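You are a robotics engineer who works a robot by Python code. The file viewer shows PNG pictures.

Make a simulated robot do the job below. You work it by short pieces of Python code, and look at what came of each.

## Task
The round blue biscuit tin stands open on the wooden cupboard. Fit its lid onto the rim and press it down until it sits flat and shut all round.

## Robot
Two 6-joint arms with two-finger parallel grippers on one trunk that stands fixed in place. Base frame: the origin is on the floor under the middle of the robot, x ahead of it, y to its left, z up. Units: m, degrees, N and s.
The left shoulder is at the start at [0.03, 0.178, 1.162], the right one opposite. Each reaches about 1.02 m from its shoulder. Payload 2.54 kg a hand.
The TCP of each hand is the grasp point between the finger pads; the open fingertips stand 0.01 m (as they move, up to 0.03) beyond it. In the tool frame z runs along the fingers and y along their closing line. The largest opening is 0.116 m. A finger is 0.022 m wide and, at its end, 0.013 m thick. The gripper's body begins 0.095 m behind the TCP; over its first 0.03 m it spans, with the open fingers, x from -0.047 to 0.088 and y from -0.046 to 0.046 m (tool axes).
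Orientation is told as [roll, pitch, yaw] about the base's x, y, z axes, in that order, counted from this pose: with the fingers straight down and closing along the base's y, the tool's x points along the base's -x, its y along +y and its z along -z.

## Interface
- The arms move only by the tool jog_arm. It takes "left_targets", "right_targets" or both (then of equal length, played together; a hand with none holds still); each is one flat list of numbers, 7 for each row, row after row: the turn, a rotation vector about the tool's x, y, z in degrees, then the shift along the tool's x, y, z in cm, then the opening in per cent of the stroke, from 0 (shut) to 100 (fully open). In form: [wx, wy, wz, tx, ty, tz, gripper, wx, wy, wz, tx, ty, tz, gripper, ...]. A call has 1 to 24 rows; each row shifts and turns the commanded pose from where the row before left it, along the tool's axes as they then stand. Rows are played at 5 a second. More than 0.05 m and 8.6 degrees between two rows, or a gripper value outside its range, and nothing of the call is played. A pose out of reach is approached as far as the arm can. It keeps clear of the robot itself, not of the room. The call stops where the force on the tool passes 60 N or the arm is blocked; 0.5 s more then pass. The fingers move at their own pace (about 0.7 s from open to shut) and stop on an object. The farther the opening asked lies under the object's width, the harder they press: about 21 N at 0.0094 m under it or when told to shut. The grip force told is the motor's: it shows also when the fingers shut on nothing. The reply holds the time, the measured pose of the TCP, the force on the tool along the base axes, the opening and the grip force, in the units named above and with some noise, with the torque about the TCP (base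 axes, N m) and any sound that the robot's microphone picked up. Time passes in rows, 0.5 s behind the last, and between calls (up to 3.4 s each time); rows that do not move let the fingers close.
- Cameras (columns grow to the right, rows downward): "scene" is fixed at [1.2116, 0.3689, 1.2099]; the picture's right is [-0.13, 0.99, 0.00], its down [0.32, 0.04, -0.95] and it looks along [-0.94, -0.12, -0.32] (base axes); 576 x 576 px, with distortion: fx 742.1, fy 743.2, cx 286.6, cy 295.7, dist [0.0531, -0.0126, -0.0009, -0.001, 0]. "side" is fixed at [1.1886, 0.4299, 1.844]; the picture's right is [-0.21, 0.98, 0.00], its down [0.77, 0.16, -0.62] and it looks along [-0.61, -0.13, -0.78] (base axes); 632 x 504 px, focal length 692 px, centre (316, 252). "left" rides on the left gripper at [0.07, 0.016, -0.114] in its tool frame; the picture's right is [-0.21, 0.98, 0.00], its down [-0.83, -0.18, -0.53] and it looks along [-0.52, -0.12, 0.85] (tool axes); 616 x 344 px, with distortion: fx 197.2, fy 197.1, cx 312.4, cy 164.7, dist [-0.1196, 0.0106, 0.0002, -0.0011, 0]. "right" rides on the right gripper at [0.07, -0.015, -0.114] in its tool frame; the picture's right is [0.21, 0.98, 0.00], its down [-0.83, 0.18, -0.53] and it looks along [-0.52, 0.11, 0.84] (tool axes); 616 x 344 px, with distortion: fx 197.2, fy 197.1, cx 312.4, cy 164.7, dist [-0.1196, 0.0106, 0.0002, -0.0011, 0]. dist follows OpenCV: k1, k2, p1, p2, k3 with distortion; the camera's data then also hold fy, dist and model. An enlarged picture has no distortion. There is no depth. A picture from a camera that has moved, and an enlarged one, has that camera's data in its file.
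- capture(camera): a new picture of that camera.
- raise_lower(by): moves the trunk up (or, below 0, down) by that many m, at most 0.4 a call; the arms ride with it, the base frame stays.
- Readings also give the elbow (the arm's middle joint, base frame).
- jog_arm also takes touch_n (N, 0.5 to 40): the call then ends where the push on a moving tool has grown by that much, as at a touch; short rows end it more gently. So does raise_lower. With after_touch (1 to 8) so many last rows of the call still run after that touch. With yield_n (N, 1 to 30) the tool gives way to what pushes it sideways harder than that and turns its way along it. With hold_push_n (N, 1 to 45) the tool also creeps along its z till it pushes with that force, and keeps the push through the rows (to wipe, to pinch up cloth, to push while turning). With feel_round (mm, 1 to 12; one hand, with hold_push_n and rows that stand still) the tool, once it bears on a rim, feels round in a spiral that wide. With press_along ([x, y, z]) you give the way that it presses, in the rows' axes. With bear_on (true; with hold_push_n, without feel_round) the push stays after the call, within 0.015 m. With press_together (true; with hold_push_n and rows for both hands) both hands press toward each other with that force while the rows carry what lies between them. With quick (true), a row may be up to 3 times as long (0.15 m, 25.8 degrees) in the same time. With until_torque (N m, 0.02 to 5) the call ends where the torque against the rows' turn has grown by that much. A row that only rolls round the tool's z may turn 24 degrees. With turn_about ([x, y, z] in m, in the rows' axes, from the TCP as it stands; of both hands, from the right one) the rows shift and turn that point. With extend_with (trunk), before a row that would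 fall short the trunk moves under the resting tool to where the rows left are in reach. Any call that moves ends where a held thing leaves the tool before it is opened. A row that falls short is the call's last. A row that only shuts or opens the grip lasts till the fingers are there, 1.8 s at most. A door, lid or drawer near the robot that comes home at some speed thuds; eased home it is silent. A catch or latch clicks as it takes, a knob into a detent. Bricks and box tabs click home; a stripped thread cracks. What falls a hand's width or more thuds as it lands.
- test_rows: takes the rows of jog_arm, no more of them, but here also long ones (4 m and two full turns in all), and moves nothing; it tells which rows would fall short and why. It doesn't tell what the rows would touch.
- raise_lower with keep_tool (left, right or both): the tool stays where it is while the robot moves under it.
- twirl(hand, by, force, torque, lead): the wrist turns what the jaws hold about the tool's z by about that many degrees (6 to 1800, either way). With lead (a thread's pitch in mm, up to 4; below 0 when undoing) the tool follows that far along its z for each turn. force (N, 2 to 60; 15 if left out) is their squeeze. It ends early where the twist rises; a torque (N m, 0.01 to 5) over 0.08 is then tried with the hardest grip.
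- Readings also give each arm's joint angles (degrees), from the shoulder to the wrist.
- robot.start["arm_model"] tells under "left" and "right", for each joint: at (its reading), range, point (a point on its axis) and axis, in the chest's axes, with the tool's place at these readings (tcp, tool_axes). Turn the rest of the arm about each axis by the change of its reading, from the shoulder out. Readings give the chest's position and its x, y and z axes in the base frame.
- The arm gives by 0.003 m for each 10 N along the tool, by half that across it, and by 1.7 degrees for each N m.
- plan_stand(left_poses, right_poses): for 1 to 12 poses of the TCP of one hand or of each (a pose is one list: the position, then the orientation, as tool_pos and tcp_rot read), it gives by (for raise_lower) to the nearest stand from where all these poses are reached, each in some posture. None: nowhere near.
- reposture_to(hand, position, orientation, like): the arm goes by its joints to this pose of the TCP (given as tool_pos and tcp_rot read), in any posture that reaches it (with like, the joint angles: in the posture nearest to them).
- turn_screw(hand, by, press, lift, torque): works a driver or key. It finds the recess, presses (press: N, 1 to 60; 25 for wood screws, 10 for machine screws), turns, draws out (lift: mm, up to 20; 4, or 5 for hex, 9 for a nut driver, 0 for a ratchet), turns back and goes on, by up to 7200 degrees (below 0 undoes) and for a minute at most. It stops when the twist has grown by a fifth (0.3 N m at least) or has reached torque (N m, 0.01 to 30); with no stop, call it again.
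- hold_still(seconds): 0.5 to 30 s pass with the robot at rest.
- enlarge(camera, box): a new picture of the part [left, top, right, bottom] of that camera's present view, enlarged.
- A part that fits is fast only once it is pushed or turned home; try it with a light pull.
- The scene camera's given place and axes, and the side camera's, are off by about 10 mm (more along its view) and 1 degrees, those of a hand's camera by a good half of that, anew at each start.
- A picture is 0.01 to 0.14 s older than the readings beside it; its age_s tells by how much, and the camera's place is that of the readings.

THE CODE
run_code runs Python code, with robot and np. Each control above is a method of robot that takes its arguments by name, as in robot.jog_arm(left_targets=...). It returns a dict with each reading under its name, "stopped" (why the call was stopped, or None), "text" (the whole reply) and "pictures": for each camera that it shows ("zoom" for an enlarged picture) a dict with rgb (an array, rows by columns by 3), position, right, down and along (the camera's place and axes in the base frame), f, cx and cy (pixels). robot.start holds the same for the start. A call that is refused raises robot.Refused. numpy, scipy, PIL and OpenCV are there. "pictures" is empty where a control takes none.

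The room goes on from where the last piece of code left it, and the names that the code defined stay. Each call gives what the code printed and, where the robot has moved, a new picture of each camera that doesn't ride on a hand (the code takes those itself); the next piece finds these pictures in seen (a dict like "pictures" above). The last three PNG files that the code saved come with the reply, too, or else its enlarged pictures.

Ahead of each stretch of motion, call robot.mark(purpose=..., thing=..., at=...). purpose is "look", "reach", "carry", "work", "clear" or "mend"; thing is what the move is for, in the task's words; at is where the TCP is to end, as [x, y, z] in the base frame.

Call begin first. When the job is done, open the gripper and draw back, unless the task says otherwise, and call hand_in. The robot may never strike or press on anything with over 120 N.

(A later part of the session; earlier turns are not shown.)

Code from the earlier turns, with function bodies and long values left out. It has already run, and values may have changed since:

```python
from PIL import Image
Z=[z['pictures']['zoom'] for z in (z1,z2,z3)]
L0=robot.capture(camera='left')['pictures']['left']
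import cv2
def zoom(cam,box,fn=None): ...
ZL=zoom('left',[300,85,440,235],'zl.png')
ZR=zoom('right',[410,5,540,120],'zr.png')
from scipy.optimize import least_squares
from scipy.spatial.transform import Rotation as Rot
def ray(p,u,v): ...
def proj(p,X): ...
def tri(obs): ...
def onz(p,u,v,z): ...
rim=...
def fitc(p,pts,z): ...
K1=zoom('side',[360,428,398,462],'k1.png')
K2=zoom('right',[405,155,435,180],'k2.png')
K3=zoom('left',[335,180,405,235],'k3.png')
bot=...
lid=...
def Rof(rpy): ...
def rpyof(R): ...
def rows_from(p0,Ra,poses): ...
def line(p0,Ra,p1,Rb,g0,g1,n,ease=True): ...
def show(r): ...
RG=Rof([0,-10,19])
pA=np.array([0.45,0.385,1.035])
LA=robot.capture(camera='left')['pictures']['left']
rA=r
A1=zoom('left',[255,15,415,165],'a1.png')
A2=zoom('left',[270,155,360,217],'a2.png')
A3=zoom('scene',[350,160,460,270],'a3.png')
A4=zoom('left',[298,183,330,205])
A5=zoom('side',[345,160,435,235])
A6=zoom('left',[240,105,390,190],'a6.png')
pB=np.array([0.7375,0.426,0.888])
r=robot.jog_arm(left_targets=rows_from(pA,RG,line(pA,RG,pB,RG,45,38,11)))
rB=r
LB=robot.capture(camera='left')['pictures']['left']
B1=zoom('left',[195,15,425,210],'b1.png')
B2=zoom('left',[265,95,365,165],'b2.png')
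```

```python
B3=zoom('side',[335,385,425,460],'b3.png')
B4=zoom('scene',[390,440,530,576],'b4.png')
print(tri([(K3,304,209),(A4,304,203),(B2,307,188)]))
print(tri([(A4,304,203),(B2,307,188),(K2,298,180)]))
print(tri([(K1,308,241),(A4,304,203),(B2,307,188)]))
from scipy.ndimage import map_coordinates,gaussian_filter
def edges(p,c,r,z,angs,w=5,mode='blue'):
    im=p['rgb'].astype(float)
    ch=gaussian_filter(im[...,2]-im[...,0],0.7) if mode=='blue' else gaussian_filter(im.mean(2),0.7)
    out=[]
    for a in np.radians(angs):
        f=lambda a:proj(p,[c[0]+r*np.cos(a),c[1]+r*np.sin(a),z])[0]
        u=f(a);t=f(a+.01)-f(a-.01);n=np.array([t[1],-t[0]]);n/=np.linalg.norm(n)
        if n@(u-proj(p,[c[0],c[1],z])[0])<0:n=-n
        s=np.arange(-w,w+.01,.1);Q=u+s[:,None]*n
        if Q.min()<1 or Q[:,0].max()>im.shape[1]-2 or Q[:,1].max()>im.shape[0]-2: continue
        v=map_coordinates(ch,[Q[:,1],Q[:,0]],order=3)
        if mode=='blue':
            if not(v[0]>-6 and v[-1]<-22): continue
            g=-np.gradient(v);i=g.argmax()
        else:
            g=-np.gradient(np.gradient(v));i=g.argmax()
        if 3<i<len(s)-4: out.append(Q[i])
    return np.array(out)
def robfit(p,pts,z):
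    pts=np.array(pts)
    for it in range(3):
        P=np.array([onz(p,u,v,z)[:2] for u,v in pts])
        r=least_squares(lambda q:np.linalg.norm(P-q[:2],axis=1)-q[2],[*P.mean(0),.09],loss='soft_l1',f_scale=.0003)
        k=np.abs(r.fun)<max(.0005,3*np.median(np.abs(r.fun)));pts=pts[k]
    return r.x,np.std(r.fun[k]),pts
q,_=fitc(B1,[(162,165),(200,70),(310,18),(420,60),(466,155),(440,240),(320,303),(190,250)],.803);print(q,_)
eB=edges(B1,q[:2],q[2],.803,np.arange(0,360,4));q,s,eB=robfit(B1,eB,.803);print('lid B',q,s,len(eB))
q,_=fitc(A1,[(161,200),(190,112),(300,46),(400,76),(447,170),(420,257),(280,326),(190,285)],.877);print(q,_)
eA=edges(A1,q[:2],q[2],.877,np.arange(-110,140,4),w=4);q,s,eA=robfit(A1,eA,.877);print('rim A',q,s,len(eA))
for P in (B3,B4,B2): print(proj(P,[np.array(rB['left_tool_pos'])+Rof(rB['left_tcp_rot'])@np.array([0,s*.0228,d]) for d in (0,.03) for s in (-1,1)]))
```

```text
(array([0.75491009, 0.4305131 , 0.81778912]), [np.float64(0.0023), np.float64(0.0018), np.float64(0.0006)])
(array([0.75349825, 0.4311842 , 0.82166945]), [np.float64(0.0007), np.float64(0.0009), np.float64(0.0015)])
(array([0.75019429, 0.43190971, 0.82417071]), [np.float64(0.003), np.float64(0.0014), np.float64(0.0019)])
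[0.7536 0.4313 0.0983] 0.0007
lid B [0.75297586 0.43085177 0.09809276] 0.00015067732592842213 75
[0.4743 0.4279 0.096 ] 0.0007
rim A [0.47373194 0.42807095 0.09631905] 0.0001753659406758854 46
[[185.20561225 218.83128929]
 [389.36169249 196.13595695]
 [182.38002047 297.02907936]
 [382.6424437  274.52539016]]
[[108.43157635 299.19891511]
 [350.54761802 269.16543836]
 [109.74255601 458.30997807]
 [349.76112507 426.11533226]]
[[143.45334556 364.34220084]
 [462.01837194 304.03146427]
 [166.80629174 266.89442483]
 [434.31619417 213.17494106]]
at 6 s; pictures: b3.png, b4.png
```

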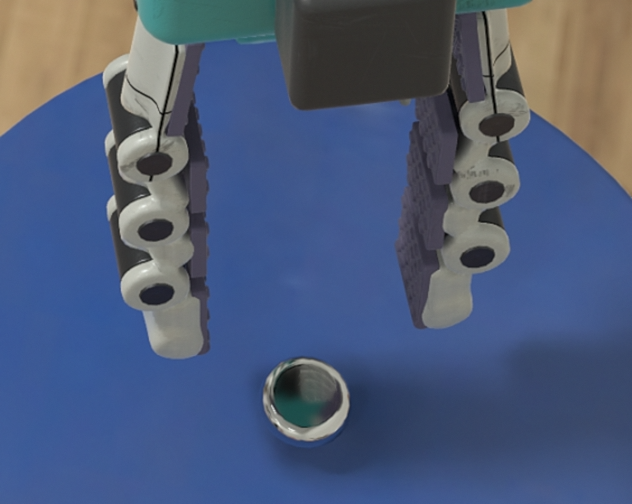

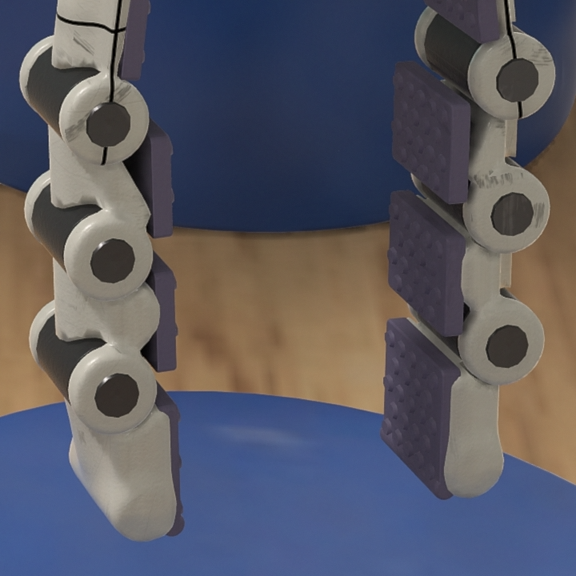

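```python
def toolpose(r,h='left'): return np.array(r[h+'_tool_pos']),Rof(r[h+'_tcp_rot'])
def camR(p): 
    M=np.c_[p['right'],p['down'],p['along']];U,_,V=np.linalg.svd(M);return U@V
def corr(p,c):
    R=camR(p);q=dict(p);q['position']=p['position']+R@c[:3]
    R2=R@Rot.from_rotvec(c[3:]).as_matrix();q['right'],q['down'],q['along']=R2.T;return q
def refine(p,pts,z,angs,w,mode='blue'):
    q,_=fitc(p,pts,z);e=edges(p,q[:2],q[2],z,angs,w,mode);q,s,e=robfit(p,e,z);print(np.round(q,4),round(s,5),len(e));return e
circ=[('side',Z[1],'rim',refine(*rim['side'],.877,np.arange(0,360,6),3,'ridge')),
('scene',Z[2],'rim',refine(*rim['scene'],.877,np.arange(0,360,6),3,'ridge')),
('left',ZL,'rim',refine(*rim['left'],.877,np.arange(-80,60,5),3)),
('left',ZL,'rim',np.array(rim['left'][1][:5])),
('right',ZR,'rim',refine(*rim['right'],.877,np.arange(0,360,6),4)),
('left',A1,'rim',eA),('left',A1,'rim',np.array([(190,112),(300,46)])),
('side',Z[1],'bot',refine(*bot['side'],.79,np.arange(-70,70,6),4)),
('scene',Z[2],'bot',refine(*bot['scene'],.79,np.arange(-70,60,6),4)),
('side',Z[0],'lid',refine(*lid['side'],.803,np.arange(100,260,6),4)),
('left',K3,'lid',refine(*lid['left'],.803,np.arange(-70,80,6),4)),
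('left',A2,'lid',refine(A2,[(92,220),(150,289),(280,323),(420,291),(500,215)],.803,np.arange(-70,80,6),4)),
('left',B1,'lid',eB)]
knobs=[('side',K1,(308,241)),('right',K2,(298,181)),('left',K3,(304,209.5)),('left',A4,(304,205)),('left',B2,(307,189))]
hubs=[('scene',A3,0,-1,{(-1,0):(114,100),(-1,1):(118,228),(-1,2):(124,356),(1,0):(513,86),(1,1):(511,212),(1,2):(508,336)}),
('side',A5,0,-1,{(-1,0):(142,191),(-1,1):(143,275),(-1,2):(143,358),(1,0):(494,158),(1,1):(485,243),(1,2):(474,327)}),
('left',A6,0,1,{(-1,2):(82,186),(-1,1):(45,257),(1,2):(500,104),(1,1):(538,166)}),
('scene',B4,1,-1,{(-1,0):(108,124),(-1,1):(113,260),(-1,2):(116,395),(1,0):(517,80),(1,1):(513,215),(1,2):(508,346)}),
('side',B3,1,-1,{(-1,0):(154,164),(-1,1):(155,229),(-1,2):(156,293),(1,0):(496,124),(1,1):(486,191),(1,2):(478,257)}),
('left',B2,1,1,{(-1,2):(56,267),(1,2):(518,179),(1,1):(560,252)})]
cams=['side','scene','left','right'];TP=[toolpose(rA),toolpose(rB)]
def rays(p,pts):
    pts=np.array(pts,float).reshape(-1,2)
    d=p['along']+np.outer((pts[:,0]-p['cx'])/p['f'],p['right'])+np.outer((pts[:,1]-p['cy'])/p['f'],p['down'])
    return d/np.linalg.norm(d,axis=1)[:,None]
def circres(p,pts,c,r,n=np.array([0,0,1.])):
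    d=rays(p,pts);t=((c-p['position'])@n)/(d@n);P=p['position']+d*t[:,None]-c
    rr=np.linalg.norm(P,axis=1);e=P/rr[:,None];tg=np.cross(n,e);m=np.cross(tg,d);m/=np.linalg.norm(m,axis=1)[:,None]
    return (rr-r)*np.abs((m*e).sum(1))
def ptres(p,X,uv): return (proj(p,X)[0]-uv)/p['f']*((X-p['position'])@p['along'])
def res(x):
    C={k:x[6*i:6*i+6] for i,k in enumerate(cams)};tx,ty,tz,tr,bz,lx,ly,lz,lr,kz=x[24:34];h=x[34:]
    o=[]
    for k in cams:
        s=(.006,.6) if k in('side','scene') else (.0035,.35)
        o+=list(C[k][:3]/s[0]/np.array([1,1,1.5]))+list(np.degrees(C[k][3:])/s[1])
    G={'rim':(np.array([tx,ty,tz]),tr),'bot':(np.array([tx,ty,bz]),tr),'lid':(np.array([lx,ly,lz]),lr)}
    for k,p,w,e in circ: o+=list(circres(corr(p,C[k]),e,*G[w])/(.0005*max(1,np.sqrt(len(e)/6))))
    for k,p,uv in knobs: o+=list(ptres(corr(p,C[k]),np.array([lx,ly,kz]),uv)/.0007)
    for k,p,j,sx,D in hubs:
        for (sy,i),uv in D.items():
            X=TP[j][0]+TP[j][1]@np.array([sx*h[0],sy*(h[1+i]+j*h[7]),h[4+i]+j*h[8]])
            o+=list(ptres(corr(p,C[k]),X,uv)/.0007)
    return np.array(o)
x0=np.r_[np.zeros(24),.473,.428,.877,.096,.79,.753,.431,.803,.098,.822,.011,.037,.037,.037,-.05,-.025,0,-.004,0]
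S=least_squares(res,x0,x_scale=.001);x=S.x
sd=np.sqrt(np.diag(np.linalg.inv(S.jac.T@S.jac)))
CC={k:x[6*i:6*i+6] for i,k in enumerate(cams)}
np.set_printoptions(precision=4,suppress=True)
for k in cams: print(k,CC[k][:3],np.degrees(CC[k][3:]))
print(x[24:34],sd[24:34],x[34:],np.sqrt(np.mean(S.fun**2)),sep='\n')
# fingertip pad front corners, pose B
for o in ([(corr(B3,CC['side']),207,352),(corr(B4,CC['scene']),181,535),(corr(B2,CC['left']),190,296)],[(corr(B3,CC['side']),417,328),(corr(B4,CC['scene']),441,498)]):
    X,e=tri(o);print(X,e,TP[1][1].T@(X-TP[1][0]))
```

```text
[0.4686 0.4308 0.098 ] 0.00016 54
[0.4712 0.4376 0.098 ] 0.00055 56
[0.4692 0.4257 0.0966] 0.00016 27
[0.4701 0.4265 0.0997] 0.00016 24
[0.466  0.4309 0.0991] 5e-05 24
[0.4664 0.4382 0.0996] 6e-05 22
[0.7479 0.4348 0.101 ] 3e-05 27
[0.7514 0.4285 0.0986] 9e-05 25
[0.754  0.4319 0.0993] 0.00013 25
side [-0.0063  0.0014 -0.0015] [0.4023 0.121  0.0352]
scene [-0.0057 -0.0052  0.0054] [ 0.4039 -0.3101 -0.3084]
left [-0.0008  0.0076 -0.0174] [ 0.1569 -0.0018 -0.0028]
right [ 0.0042  0.0003 -0.0028] [0.0617 0.1422 0.3577]
[0.4696 0.4264 0.889  0.0976 0.8052 0.7485 0.4292 0.8183 0.0997 0.836 ]
[0.0005 0.0004 0.0022 0.0002 0.0023 0.0006 0.0004 0.0024 0.0005 0.0023]
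[ 0.0127  0.0402  0.0396  0.0391 -0.0523 -0.0283 -0.0042 -0.0036  0.0019]
0.4302394577100396
[0.756  0.4063 0.8652] [np.float64(0.0002), np.float64(0.0004), np.float64(0.0005)] [-0.0104 -0.0236  0.0257]
[0.7412 0.4516 0.8662] [np.float64(0.0003), np.float64(0.0003)] [-0.0111  0.0241  0.0248]
at 6 s; pictures: none, as the robot has not moved
```

```python
LP=[L0['position'],LA['position'],LB['position']]
def pid(p): return int(np.argmin([np.linalg.norm(p['position']-q) for q in LP]))
def res2(x,sp=.0007,sr=.2):
    C={k:x[6*i:6*i+6] for i,k in enumerate(cams)};tx,ty,tz,tr,bz,lx,ly,lz,lr,kz=x[24:34];h=x[34:43];E=x[43:].reshape(3,6)
    o=[]
    for k in cams:
        s=(.006,.6) if k in('side','scene') else (.003,.35)
        o+=list(C[k][:3]/s[0]/np.array([1,1,1.5]))+list(np.degrees(C[k][3:])/s[1])
    o+=list((E[:,:3]/sp).ravel())+list((np.degrees(E[:,3:])/sr).ravel())
    cc=lambda k,p:corr(p,C[k]+(E[pid(p)] if k=='left' else 0))
    G={'rim':(np.array([tx,ty,tz]),tr),'bot':(np.array([tx,ty,bz]),tr),'lid':(np.array([lx,ly,lz]),lr)}
    for k,p,w,e in circ: o+=list(circres(cc(k,p),e,*G[w])/(.0005*max(1,np.sqrt(len(e)/6))))
    for k,p,uv in knobs: o+=list(ptres(cc(k,p),np.array([lx,ly,kz]),uv)/.0007)
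    for k,p,j,sx,D in hubs:
        for (sy,i),uv in D.items():
            X=TP[j][0]+TP[j][1]@np.array([sx*h[0],sy*(h[1+i]+j*h[7]),h[4+i]+j*h[8]])
            o+=list(ptres(corr(p,C[k]),X,uv)/.001)
    return np.array(o)
S=least_squares(res2,np.r_[x0,np.zeros(18)],x_scale=.001);x=S.x
sd=np.sqrt(np.diag(np.linalg.inv(S.jac.T@S.jac)))
CC={k:x[6*i:6*i+6] for i,k in enumerate(cams)}
for k in cams: print(k,CC[k][:3],np.degrees(CC[k][3:]))
print(x[24:34],sd[24:34],x[34:43],x[43:].reshape(3,6),np.sqrt(np.mean(S.fun**2)),sep='\n')
for o in ([(corr(B3,CC['side']),207,352),(corr(B4,CC['scene']),181,535),(corr(B2,CC['left']),190,296)],[(corr(B3,CC['side']),417,328),(corr(B4,CC['scene']),441,498)]):
    X,e=tri(o);print(X,e,TP[1][1].T@(X-TP[1][0]))
for p in (LB,B1,B2): print(p['position'],p['along'],TP[1][1].T@(p['position']-TP[1][0]))
```

```text
side [-0.0029  0.0029  0.001 ] [ 0.1465 -0.0841  0.0497]
scene [-0.0051  0.0026  0.004 ] [ 0.3292 -0.4071 -0.168 ]
left [-0.0004  0.0028 -0.01  ] [-0.0384 -0.0494 -0.4164]
right [ 0.0039 -0.0015  0.004 ] [0.0064 0.0494 0.1053]
[0.4712 0.4261 0.8796 0.0979 0.7954 0.7511 0.4298 0.8092 0.1001 0.827 ]
[0.0007 0.0005 0.0027 0.0002 0.0028 0.001  0.0006 0.003  0.0006 0.0028]
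[ 0.012   0.0403  0.0397  0.0392 -0.0436 -0.0195  0.0047 -0.0035  0.0031]
[[ 0.      0.0008 -0.0002 -0.0002 -0.0001 -0.0009]
 [-0.0001 -0.0009  0.0003  0.0014 -0.001  -0.0016]
 [ 0.0002  0.0002 -0.0003 -0.0011  0.0012  0.0003]]
0.31847503053062365
[0.7584 0.4067 0.8561] [np.float64(0.0004), np.float64(0.0003), np.float64(0.0002)] [-0.0112 -0.024   0.0349]
[0.7428 0.452  0.8562] [np.float64(0.0002), np.float64(0.0002)] [-0.0109  0.024   0.0349]
[0.6479 0.4092 0.9888] [ 0.6595  0.1054 -0.7442] [ 0.0683  0.0141 -0.1135]
[0.6479 0.4092 0.9888] [ 0.6595  0.1054 -0.7442] [ 0.0683  0.0141 -0.1135]
[0.6479 0.4092 0.9888] [ 0.6595  0.1054 -0.7442] [ 0.0683  0.0141 -0.1135]
at 6 s; pictures: none, as the robot has not moved
```

```python
def rel(d,g0,g1,n,R=None,R2=None,**kw):
    R=RG if R is None else R;R2=R if R2 is None else R2
    return rows_from([0,0,0],R,line([0,0,0],R,d,R2,g0,g1,n,**kw))
robot.mark(purpose='reach',thing='the lid of the biscuit tin',at=[0.7464,0.4282,0.8527])
r=robot.jog_arm(left_targets=rel([0.0118,0.0043,-0.036],38,33,4));show(r);rC=r
C1=zoom('left',[265,95,365,165],'c1.png')
C2=zoom('side',[345,410,415,468],'c2.png')
```

```text
{'stopped': None, 'clock': 6.9, 'left_tool_pos': [0.7471, 0.4289, 0.8521], 'left_tcp_rot': [0.1, -9.7, 18.7], 'left_ft_force': [-0.3, 0.6, 0.3], 'left_moment': [-0.02, 0.0, -0.03], 'left_width': 0.0384, 'left_grasp_force': 0.1, 'left_joint angles': [19.2, 72.1, 0.0, 121.8, 0.1, 80.0, -0.5], 'chest position': [0.0047, 0.0013, 1.1608]}
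at 7 s; pictures: scene, side, c1.png, c2.png
```

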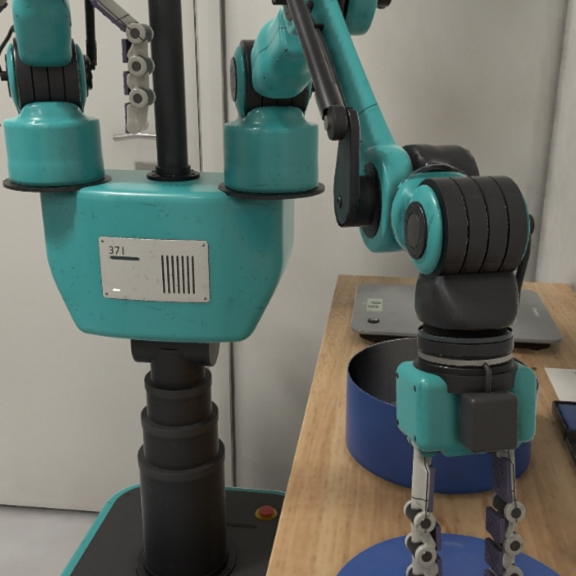

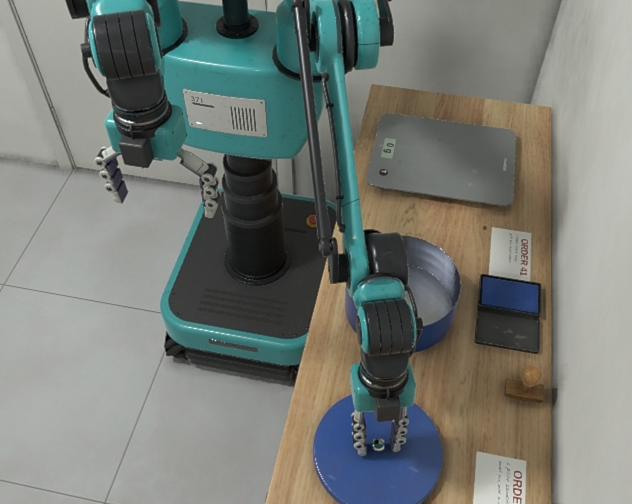

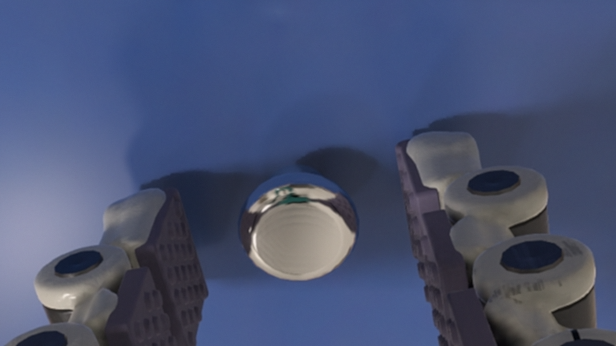

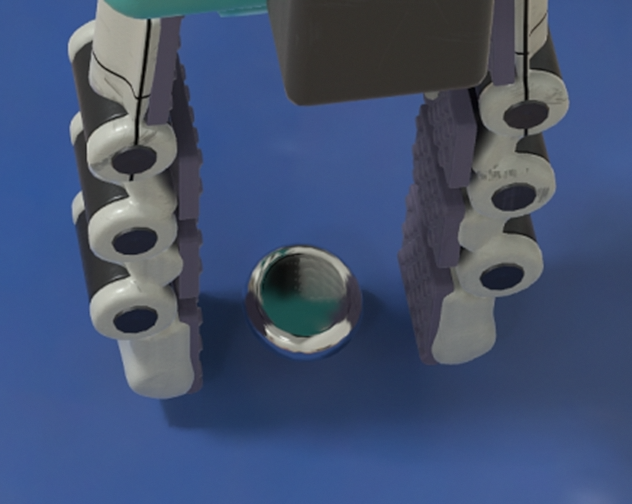

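```python
pc,Rc=toolpose(rC)
for o in ([(corr(C1,CC['left']),299,227),(corr(C2,CC['side']),305,302)],[(corr(C1,CC['left']),207,294),(corr(C2,CC['side']),200,392)]):
    X,e=tri(o);print(X,e,Rc.T@(X-pc))
C3=zoom('left',[175,0,455,205],'c3.png')
```

```text
[0.7505 0.4298 0.8231] [np.float64(0.0007), np.float64(0.0007)] [ 0.0014 -0.0003  0.0292]
[0.7695 0.4144 0.8204] [np.float64(0.0006), np.float64(0.0006)] [-0.011  -0.0209  0.0341]
at 7 s; pictures: c3.png
```

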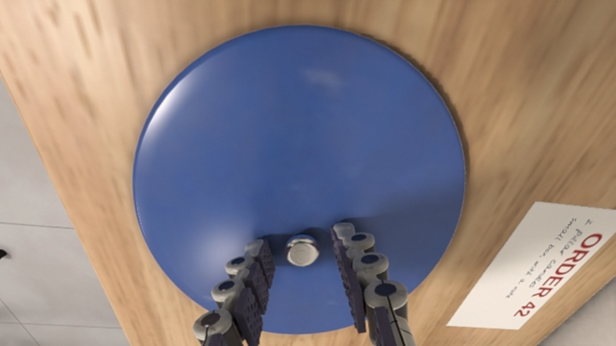

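```python
robot.mark(purpose='reach',thing='the lid of the biscuit tin',at=[0.746,0.4283,0.849])
r=robot.jog_arm(left_targets=rel([-0.0008,-0.0005,-0.003],33,27,1)+[0,0,0,0,0,0,15]+[0,0,0,0,0,0,0]);print(r['text']);rD=r
D1=zoom('left',[265,95,365,165],'c1.png')
D2=zoom('side',[345,410,415,468],'c2.png')
D3=zoom('left',[175,0,455,205],'c3.png')
```

```text
clock: 7.9
left_tool_pos: [0.7465, 0.4292, 0.8509]
left_tcp_rot: [0.1, -9.7, 18.7]
left_ft_force: [1.0, 0.8, 0.9]
left_mean force: [0.89, 0.32, 1.25]
left_moment: [0.02, -0.02, 0.0]
left_width: 0.021
left_grasp_force: 20.0
left_joint angles: [19.2, 72.2, 0.0, 122.1, 0.1, 80.0, -0.5]
left_elbow: [0.3476, 0.2882, 1.2719]
right_tool_pos: [0.6042, 0.0926, 1.1516]
right_tcp_rot: [-0.1, 0.2, 0.0]
right_ft_force: [0.4, 0.3, -0.5]
right_mean force: [-0.2, 0.12, -0.03]
right_moment: [-0.05, -0.01, 0.0]
right_width: 0.1162
right_grasp_force: 0.1
right_joint angles: [-25.4, 35.8, 0.0, 98.6, -0.1, 89.9, 25.4]
right_elbow: [0.2173, -0.0891, 1.4474]
left joints allow a turn about the tool's z of: [170.0, -170.0]
trunk travel left (down, up): [-0.21, 0.33]
chest position: [0.0046, 0.0013, 1.1608]
chest axes: [[1.0, 0.0, -0.0038], [0.0, 1.0, -0.0016], [0.0038, 0.0016, 1.0]]
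at 8 s; pictures: scene, side, c1.png, c2.png, c3.png
```

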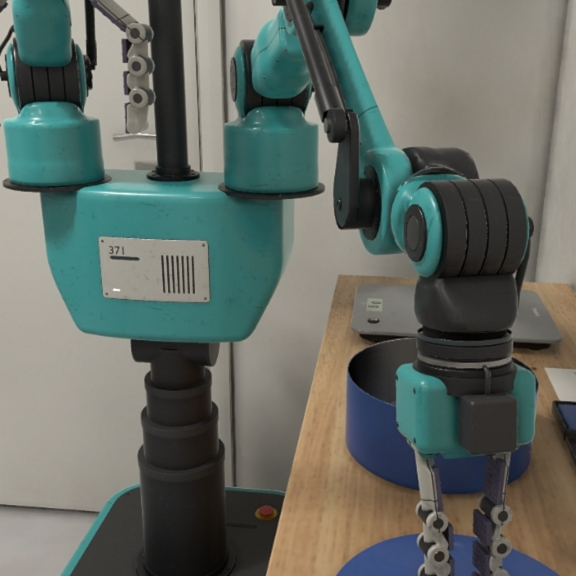

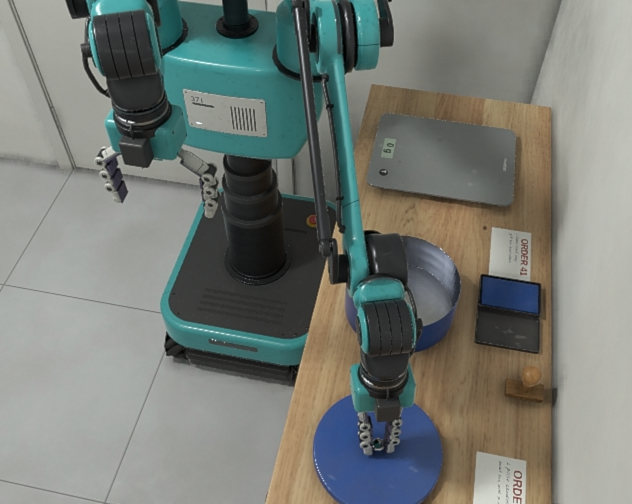

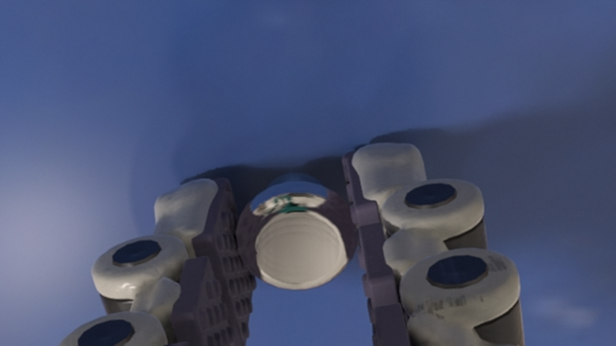

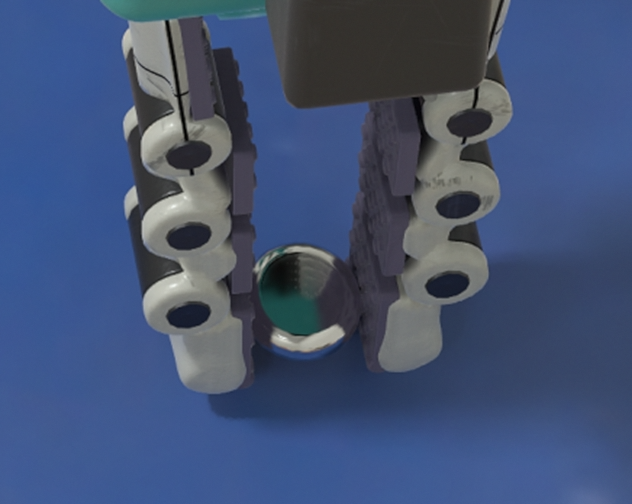

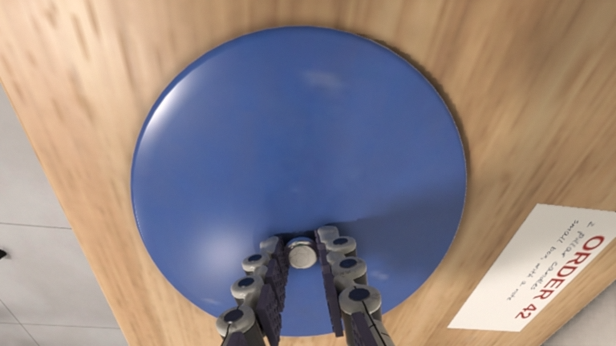

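```python
from scipy.interpolate import PchipInterpolator
W=np.array([[0,0,0],[-0.002,0,0.04],[-0.015,0,0.09],[-0.06,-0.001,0.122],[-0.15,-0.002,0.126],[-0.24,-0.003,0.118],[-0.2799,-0.0037,0.103]])
sl=np.r_[0,np.cumsum(np.linalg.norm(np.diff(W,axis=0),axis=1))];sp=PchipInterpolator(sl/sl[-1],W)
n=18;ss=np.arange(1,n+1)/n;ss=0.2*ss+0.8*(3*ss**2-2*ss**3)
rows=rows_from([0,0,0],RG,[(sp(s),RG,0) for s in ss])
print(robot.test_rows(left_targets=rows)['text'])
robot.mark(purpose='carry',thing='the lid, onto the rim of the biscuit tin',at=[0.4666,0.4255,0.935])
r=robot.jog_arm(left_targets=rows);print(r['text']);rE=r
E1=zoom('left',[175,0,455,205],'c3.png')
E2=zoom('side',[325,205,485,360],'c2.png')
E3=zoom('scene',[325,280,560,500],'c1.png')
```

```text
every row is in reach
clock: 12.3
left_tool_pos: [0.4673, 0.4258, 0.953]
left_tcp_rot: [0.1, -9.7, 18.7]
left_ft_force: [0.2, 0.3, -0.7]
left_moment: [0.0, 0.02, 0.02]
left_width: 0.021
left_grasp_force: 20.7
left_joint angles: [30.5, 29.9, 0.0, 146.2, 2.0, 80.3, -11.9]
left_elbow: [0.1841, 0.2678, 1.4665]
right_tool_pos: [0.6043, 0.0925, 1.1516]
right_tcp_rot: [-0.1, 0.2, 0.0]
right_ft_force: [-0.1, 0.1, -0.2]
right_moment: [0.04, -0.04, -0.01]
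right_width: 0.1162
right_grasp_force: 0.0
right_joint angles: [-25.3, 36.0, 0.0, 98.5, -0.1, 90.0, 25.3]
right_elbow: [0.2177, -0.0848, 1.4511]
left joints allow a turn about the tool's z of: [160.0, -180.0]
trunk travel left (down, up): [-0.21, 0.33]
chest position: [0.0028, 0.0021, 1.1613]
chest axes: [[1.0, 0.0, -0.0031], [0.0, 1.0, -0.0016], [0.0031, 0.0016, 1.0]]
at 12 s; pictures: scene, side, c3.png, c2.png, c1.png
```

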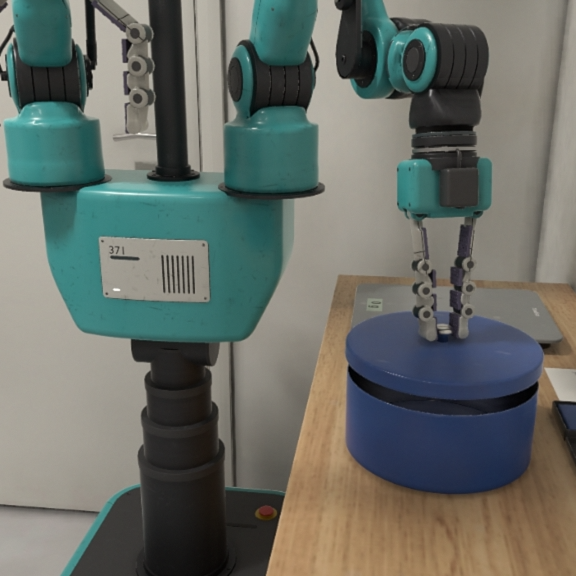

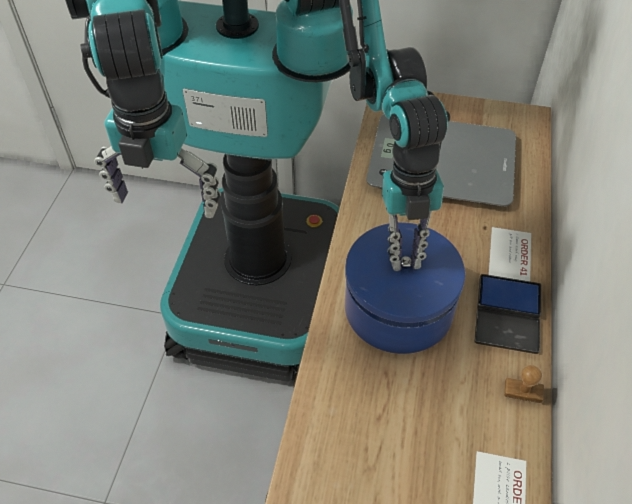

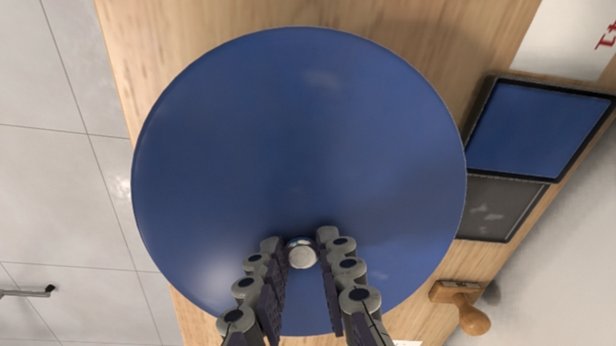

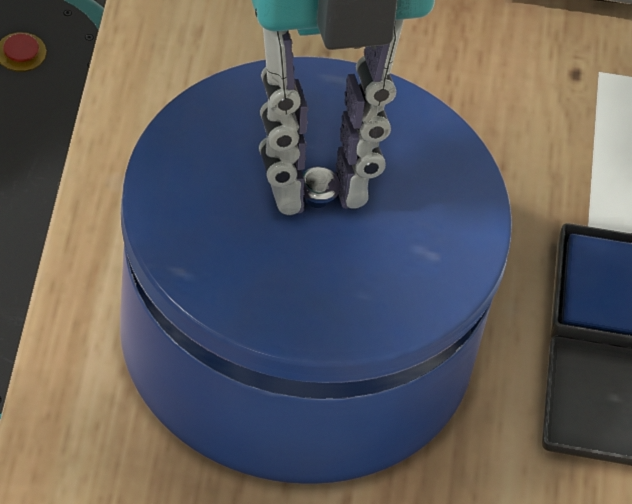

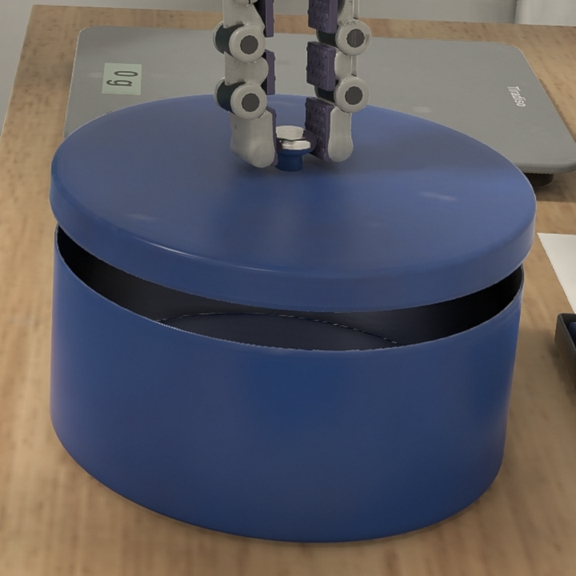

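```python
def edges2(p,c,r,angs,w,ch,sign,minc=0):
    im=p['rgb'].astype(float)
    I=gaussian_filter({'br':im[...,2]-im[...,0],'b':im[...,2],'g':im.mean(2)}[ch],0.8);out=[]
    for a in np.radians(angs):
        f=lambda a:proj(p,[c[0]+r*np.cos(a),c[1]+r*np.sin(a),c[2]])[0]
        u=f(a);t=f(a+.01)-f(a-.01);t/=np.linalg.norm(t);n=np.array([t[1],-t[0]])
        if n@(u-proj(p,c)[0])<0:n=-n
        s=np.arange(-w,w+.01,.1);Q=u+s[:,None]*n
        v=np.mean([map_coordinates(I,[Q[:,1]+k*t[1],Q[:,0]+k*t[0]],order=3) for k in(-2,-1,0,1,2)],0)
        g=sign*np.gradient(v)*10;i=g.argmax()
        if 3<i<len(s)-4 and g[i]>minc: out.append(Q[i])
    return np.array(out)
sE,cE=corr(E2,CC['side']),corr(E3,CC['scene'])
# rim by the two fixed cameras
fr=least_squares(lambda q:np.r_[circres(corr(Z[1],CC['side']),circ[0][3],q[:3],q[3]),circres(corr(Z[2],CC['scene']),circ[1][3],q[:3],q[3])],[.471,.426,.88,.098],loss='soft_l1',f_scale=.0002);print('rim',fr.x,np.std(fr.fun))
fb=least_squares(lambda q:np.r_[circres(corr(Z[1],CC['side']),circ[7][3],q[:3],q[3]),circres(corr(Z[2],CC['scene']),circ[8][3],q[:3],q[3])],[.471,.426,.8,.098],loss='soft_l1',f_scale=.0002);print('bot',fb.x,np.std(fb.fun))
far=np.r_[np.arange(100,165,4),np.arange(200,265,4)];near=np.arange(-60,61,4)
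ct=np.array([.472,.4264,.9113]);cb=np.array([.472,.4264,.8975])
ob=[(sE,0,edges2(sE,ct,.1,far,7,'br',-1,5)),(cE,0,edges2(cE,ct,.1,far,7,'br',-1,5)),(sE,1,edges2(sE,cb,.1,near,6,'b',-1,3)),(cE,1,edges2(cE,cb,.1,near,7,'b',-1,3))]
def lres(q,tilt=True):
    n=np.array([q[5],q[6],1.]) if tilt else np.array([0,0,1.]);n/=np.linalg.norm(n)
    return np.concatenate([circres(p,e,q[:3]+(0 if b else q[4])*n,q[3]-(0 if b else q[7]),n) for p,b,e in ob])
for tilt in(True,False):
    fl=least_squares(lres,[*cb,.1,.014,0,0,0],args=(tilt,),loss='soft_l1',f_scale=.0002,x_scale=.001);print('lid',fl.x,np.std(fl.fun),[len(e) for _,_,e in ob])
for nm,p in(('c1.png',cE),('c2.png',sE)):
    im=cv2.resize(p['rgb'],None,fx=2,fy=2,interpolation=cv2.INTER_CUBIC)
    for pp,b,e in ob:
        if pp is p:
            for u in e: cv2.circle(im,(int(round(u[0]*2+.5)),int(round(u[1]*2+.5))),2,(255,0,0),-1)
    for a in np.radians(np.arange(0,360,6)):
        u=proj(p,fr.x[:3]+fr.x[3]*np.array([np.cos(a),np.sin(a),0]))[0];cv2.circle(im,(int(round(u[0]*2+.5)),int(round(u[1]*2+.5))),1,(0,255,0),-1)
    Image.fromarray(im).save(nm)
```

```text
rim [0.4715 0.426  0.8798 0.0978] 0.00016360187437808554
bot [0.4706 0.4261 0.7953 0.0983] 7.107906948838533e-05
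lid [ 0.4706  0.4256  0.8968  0.1005  0.0162 -0.0003  0.002   0.0009] 0.00011994068934871574 [33, 32, 31, 31]
lid [ 0.4706  0.4256  0.8969  0.1004  0.0161 -0.0011  0.      0.0008] 0.00014093084699857725 [33, 32, 31, 31]
at 12 s; pictures: c1.png, c2.png
```

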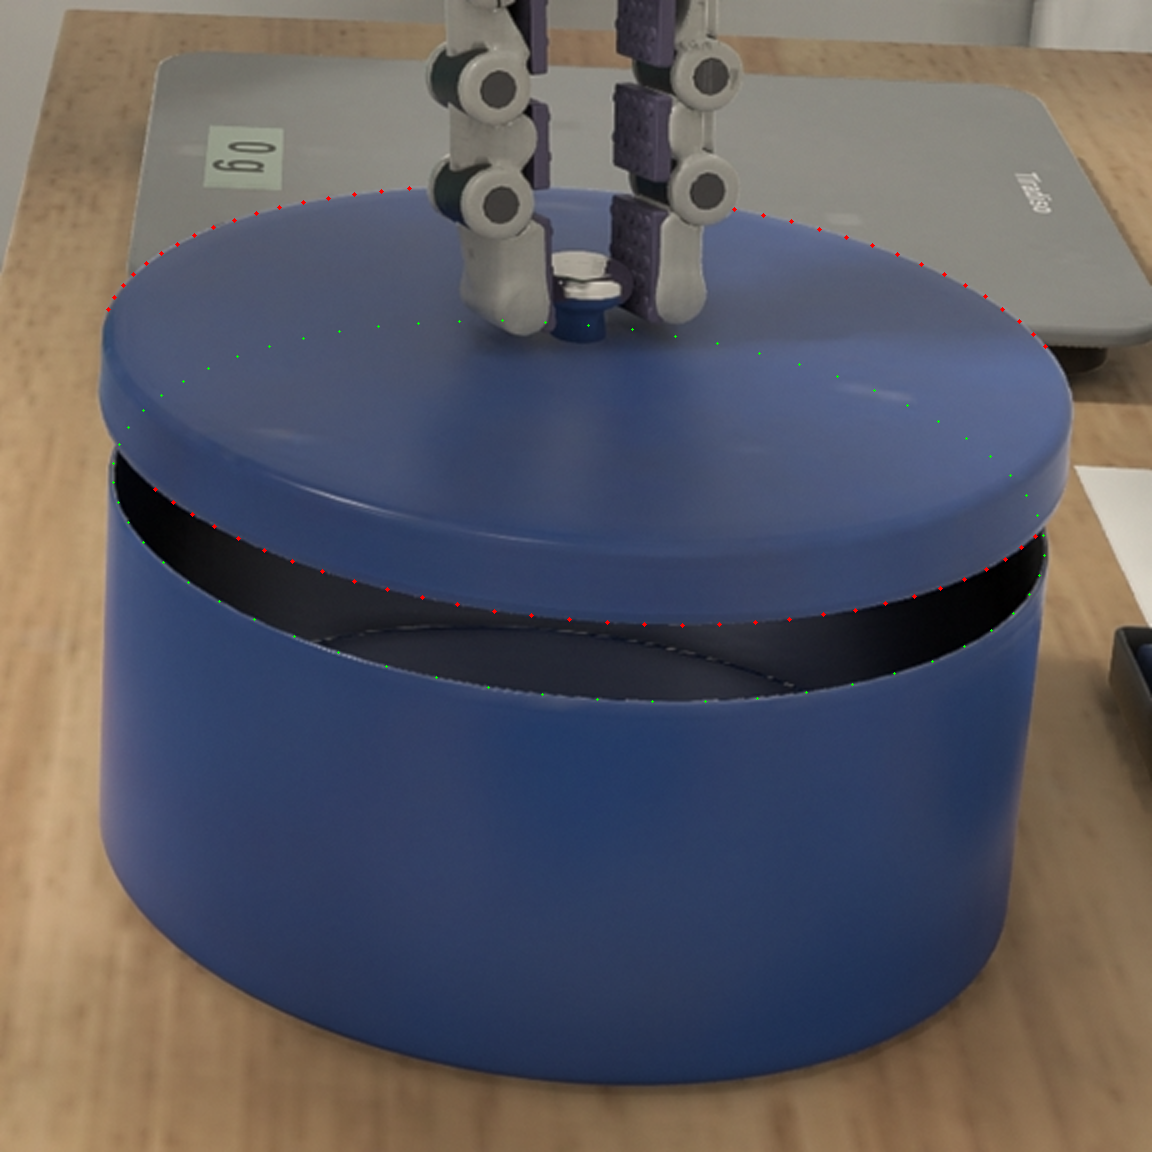

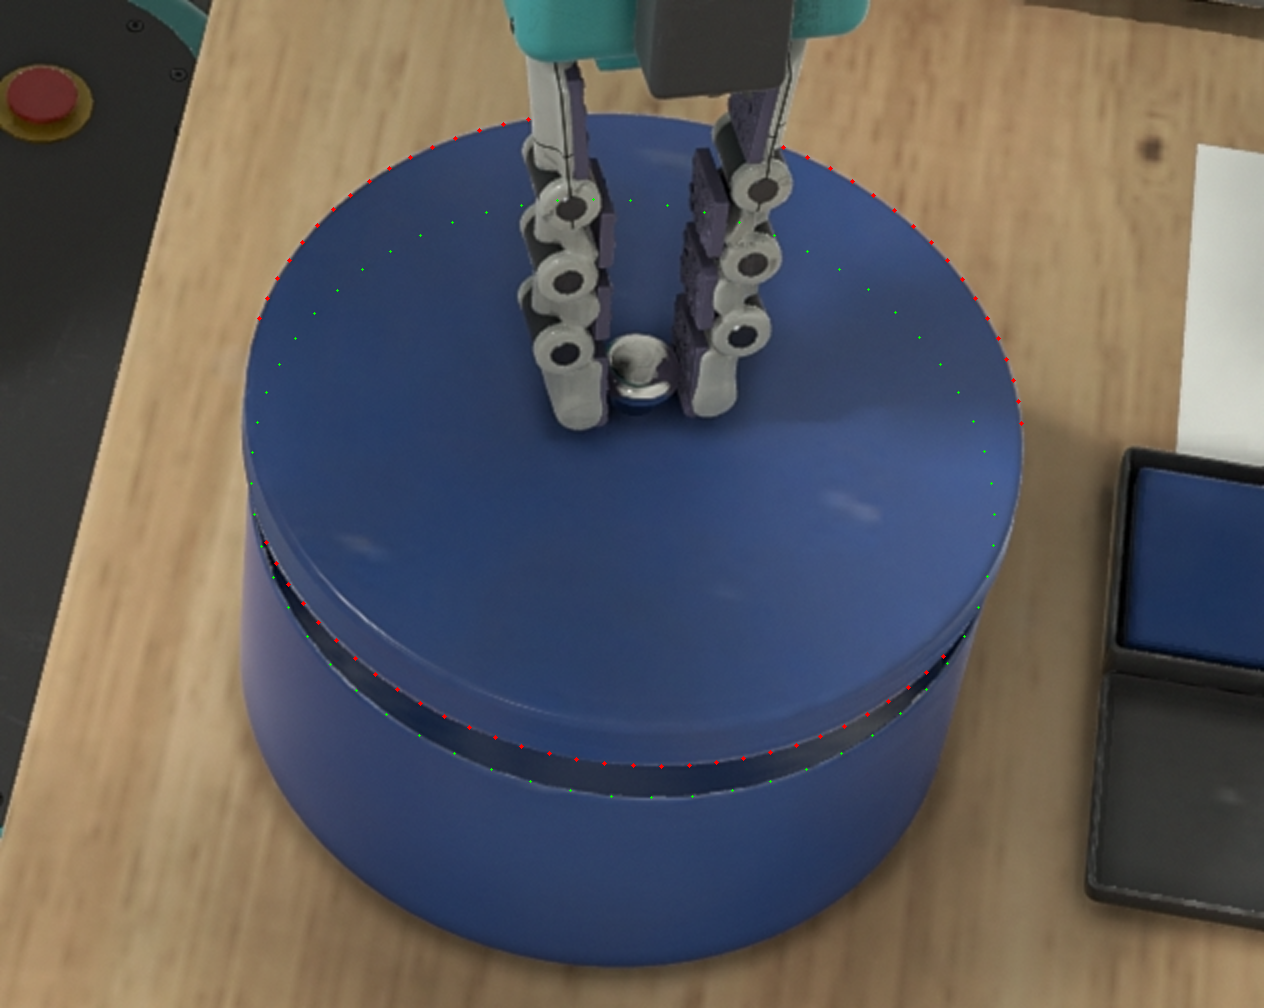

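```python
robot.mark(purpose='carry',thing='the lid, onto the rim of the biscuit tin',at=[0.468,0.4262,0.925])
P=[([0.0004,0.0002,-0.005],RG,0),([0.0007,0.0004,-0.010],RG,0),([0.0007,0.0004,-0.014],RG,0)]+[([0.0007,0.0004,-0.014-0.002*i],RG,0) for i in range(1,11)]
r=robot.jog_arm(left_targets=rows_from([0,0,0],RG,P),touch_n=5);print(r['text']);rF=r
def lidfit(dz,save=True):
    s=corr(zoom('side',[325,205,485,360],'c2.png' if save else None),CC['side']);c=corr(zoom('scene',[325,280,560,500],'c1.png' if save else None),CC['scene'])
    ct=np.array([.4712,.426,.913+dz])
    ob=[(s,edges2(s,ct,.0996,far,8,'br',-1,5)),(c,edges2(c,ct,.0996,far,10,'br',-1,5))]
    f=least_squares(lambda q:np.concatenate([circres(p,e,q[:3],.0996,np.array([q[3],q[4],1])/np.linalg.norm([q[3],q[4],1])) for p,e in ob]),[*ct,0,0],loss='soft_l1',f_scale=.0002,x_scale=.001)
    print('lid top centre, normal',f.x,np.std(f.fun),[len(e) for _,e in ob]);return s,c,f.x
sF,cF,_=lidfit(r['left_tool_pos'][2]-0.953)
F1=zoom('left',[175,0,455,205],'c3.png')
```

```text
clock: 15.5
left_tool_pos: [0.4693, 0.4248, 0.9226]
left_tcp_rot: [0.1, -9.7, 18.7]
left_ft_force: [0.2, 1.5, 1.1]
left_moment: [0.06, -0.04, -0.01]
left_width: 0.021
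left_grasp_force: 20.0
left_joint angles: [30.3, 34.6, 0.0, 151.0, 2.0, 80.3, -11.8]
left_elbow: [0.2034, 0.2785, 1.4548]
right_tool_pos: [0.6042, 0.0926, 1.1516]
right_tcp_rot: [-0.1, 0.2, 0.0]
right_ft_force: [-0.4, 0.0, -0.1]
right_moment: [0.01, -0.02, -0.01]
right_width: 0.1162
right_grasp_force: 0.1
right_joint angles: [-25.3, 36.0, 0.0, 98.5, -0.1, 90.0, 25.3]
right_elbow: [0.2177, -0.0848, 1.4511]
left joints allow a turn about the tool's z of: [160.0, -180.0]
trunk travel left (down, up): [-0.21, 0.33]
chest position: [0.0027, 0.0022, 1.1613]
chest axes: [[1.0, 0.0, -0.003], [0.0, 1.0, -0.0016], [0.003, 0.0016, 1.0]]
stopped in row 13 (left hand): the force on the tool changed by as much as was asked; the commanded pose now lies on the row's line, as far along as the tool got
lid top centre, normal [0.4718 0.4255 0.883  0.0024 0.0019] 0.00014211928029256432 [33, 31]
at 15 s; pictures: scene, side, c2.png, c1.png, c3.png
```

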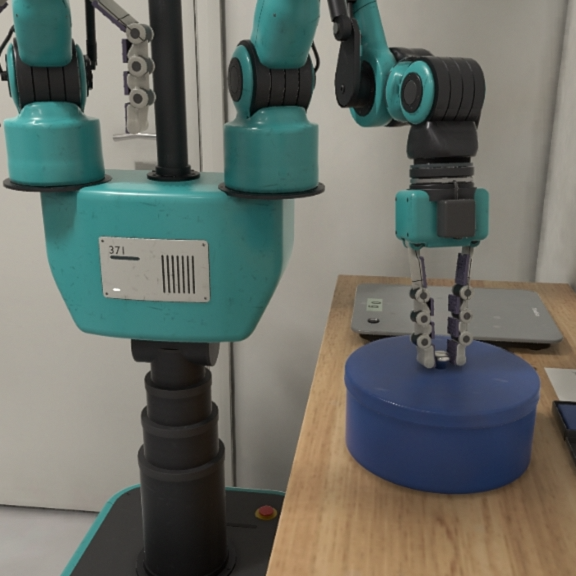

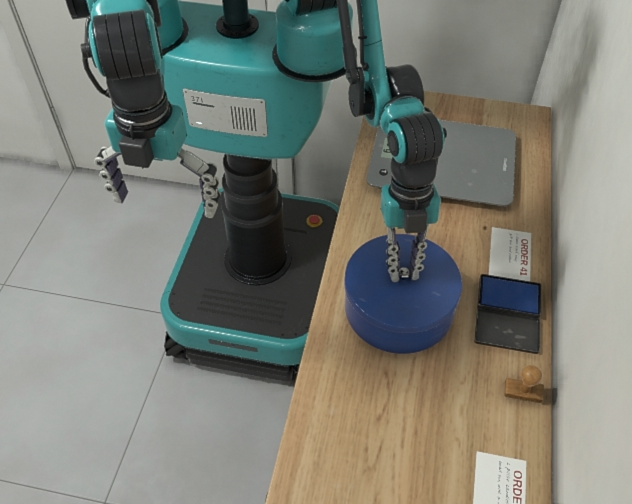

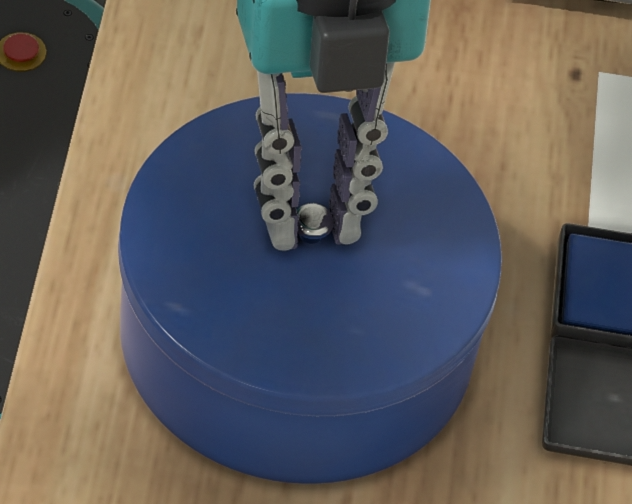

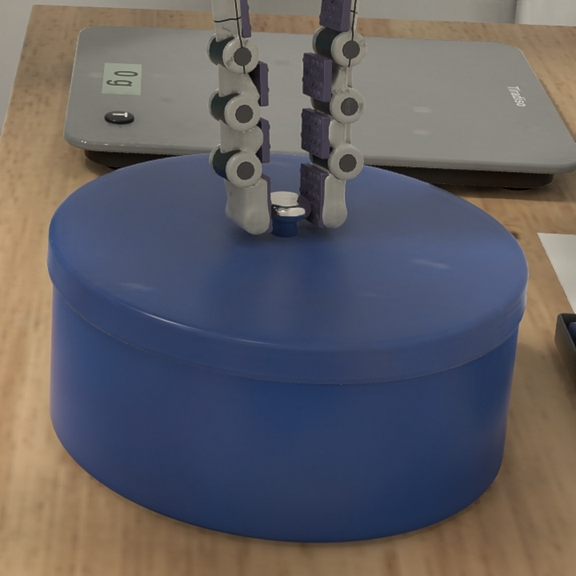

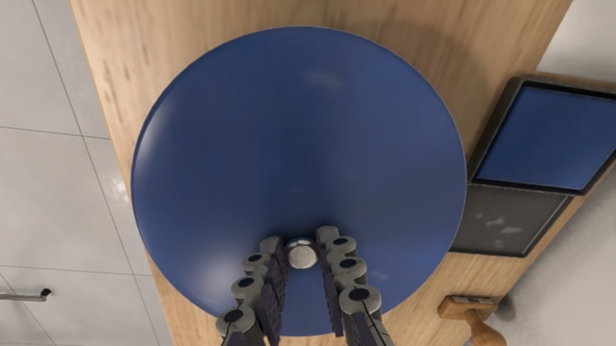

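```python
robot.mark(purpose='work',thing='the lid, pressed down on the biscuit tin',at=[0.4693,0.4248,0.920])
dn=(RG.T@np.array([0,0,-1.])).tolist()
r=robot.jog_arm(left_targets=[0,0,0,0,0,0,0]*8,hold_push_n=30,press_along=dn);print(r['text']);rG=r
sG,cG,_=lidfit(-0.0315)
G1=zoom('scene',[405,325,475,385],'c3.png')
```

```text
clock: 17.2
left_tool_pos: [0.4677, 0.4242, 0.9206]
left_tcp_rot: [0.0, -9.9, 18.7]
left_ft_force: [0.5, 3.9, 29.9]
left_mean force: [0.29, 2.52, 19.89]
left_moment: [0.12, -0.07, 0.01]
left_width: 0.0209
left_grasp_force: 20.3
left_joint angles: [30.4, 35.5, 0.0, 151.7, 1.9, 80.1, -11.8]
left_elbow: [0.2091, 0.2812, 1.45]
right_tool_pos: [0.6025, 0.0921, 1.1519]
right_tcp_rot: [-0.1, 0.2, 0.0]
right_ft_force: [0.0, 0.1, 0.2]
right_mean force: [0.05, -0.08, -0.08]
right_moment: [0.03, 0.03, 0.0]
right_width: 0.1162
right_grasp_force: 0.0
right_joint angles: [-25.3, 36.3, 0.0, 98.5, -0.1, 90.0, 25.4]
right_elbow: [0.2226, -0.0905, 1.447]
left joints allow a turn about the tool's z of: [160.0, -180.0]
trunk travel left (down, up): [-0.21, 0.33]
chest position: [0.0018, 0.0003, 1.1613]
chest axes: [[1.0, 0.0, -0.0012], [0.0, 1.0, -0.0002], [0.0012, 0.0002, 1.0]]
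heard: snap
lid top centre, normal [0.4716 0.4256 0.8819 0.0021 0.0019] 0.00013795133848351504 [33, 31]
at 17 s; pictures: scene, side, c2.png, c1.png, c3.png
```

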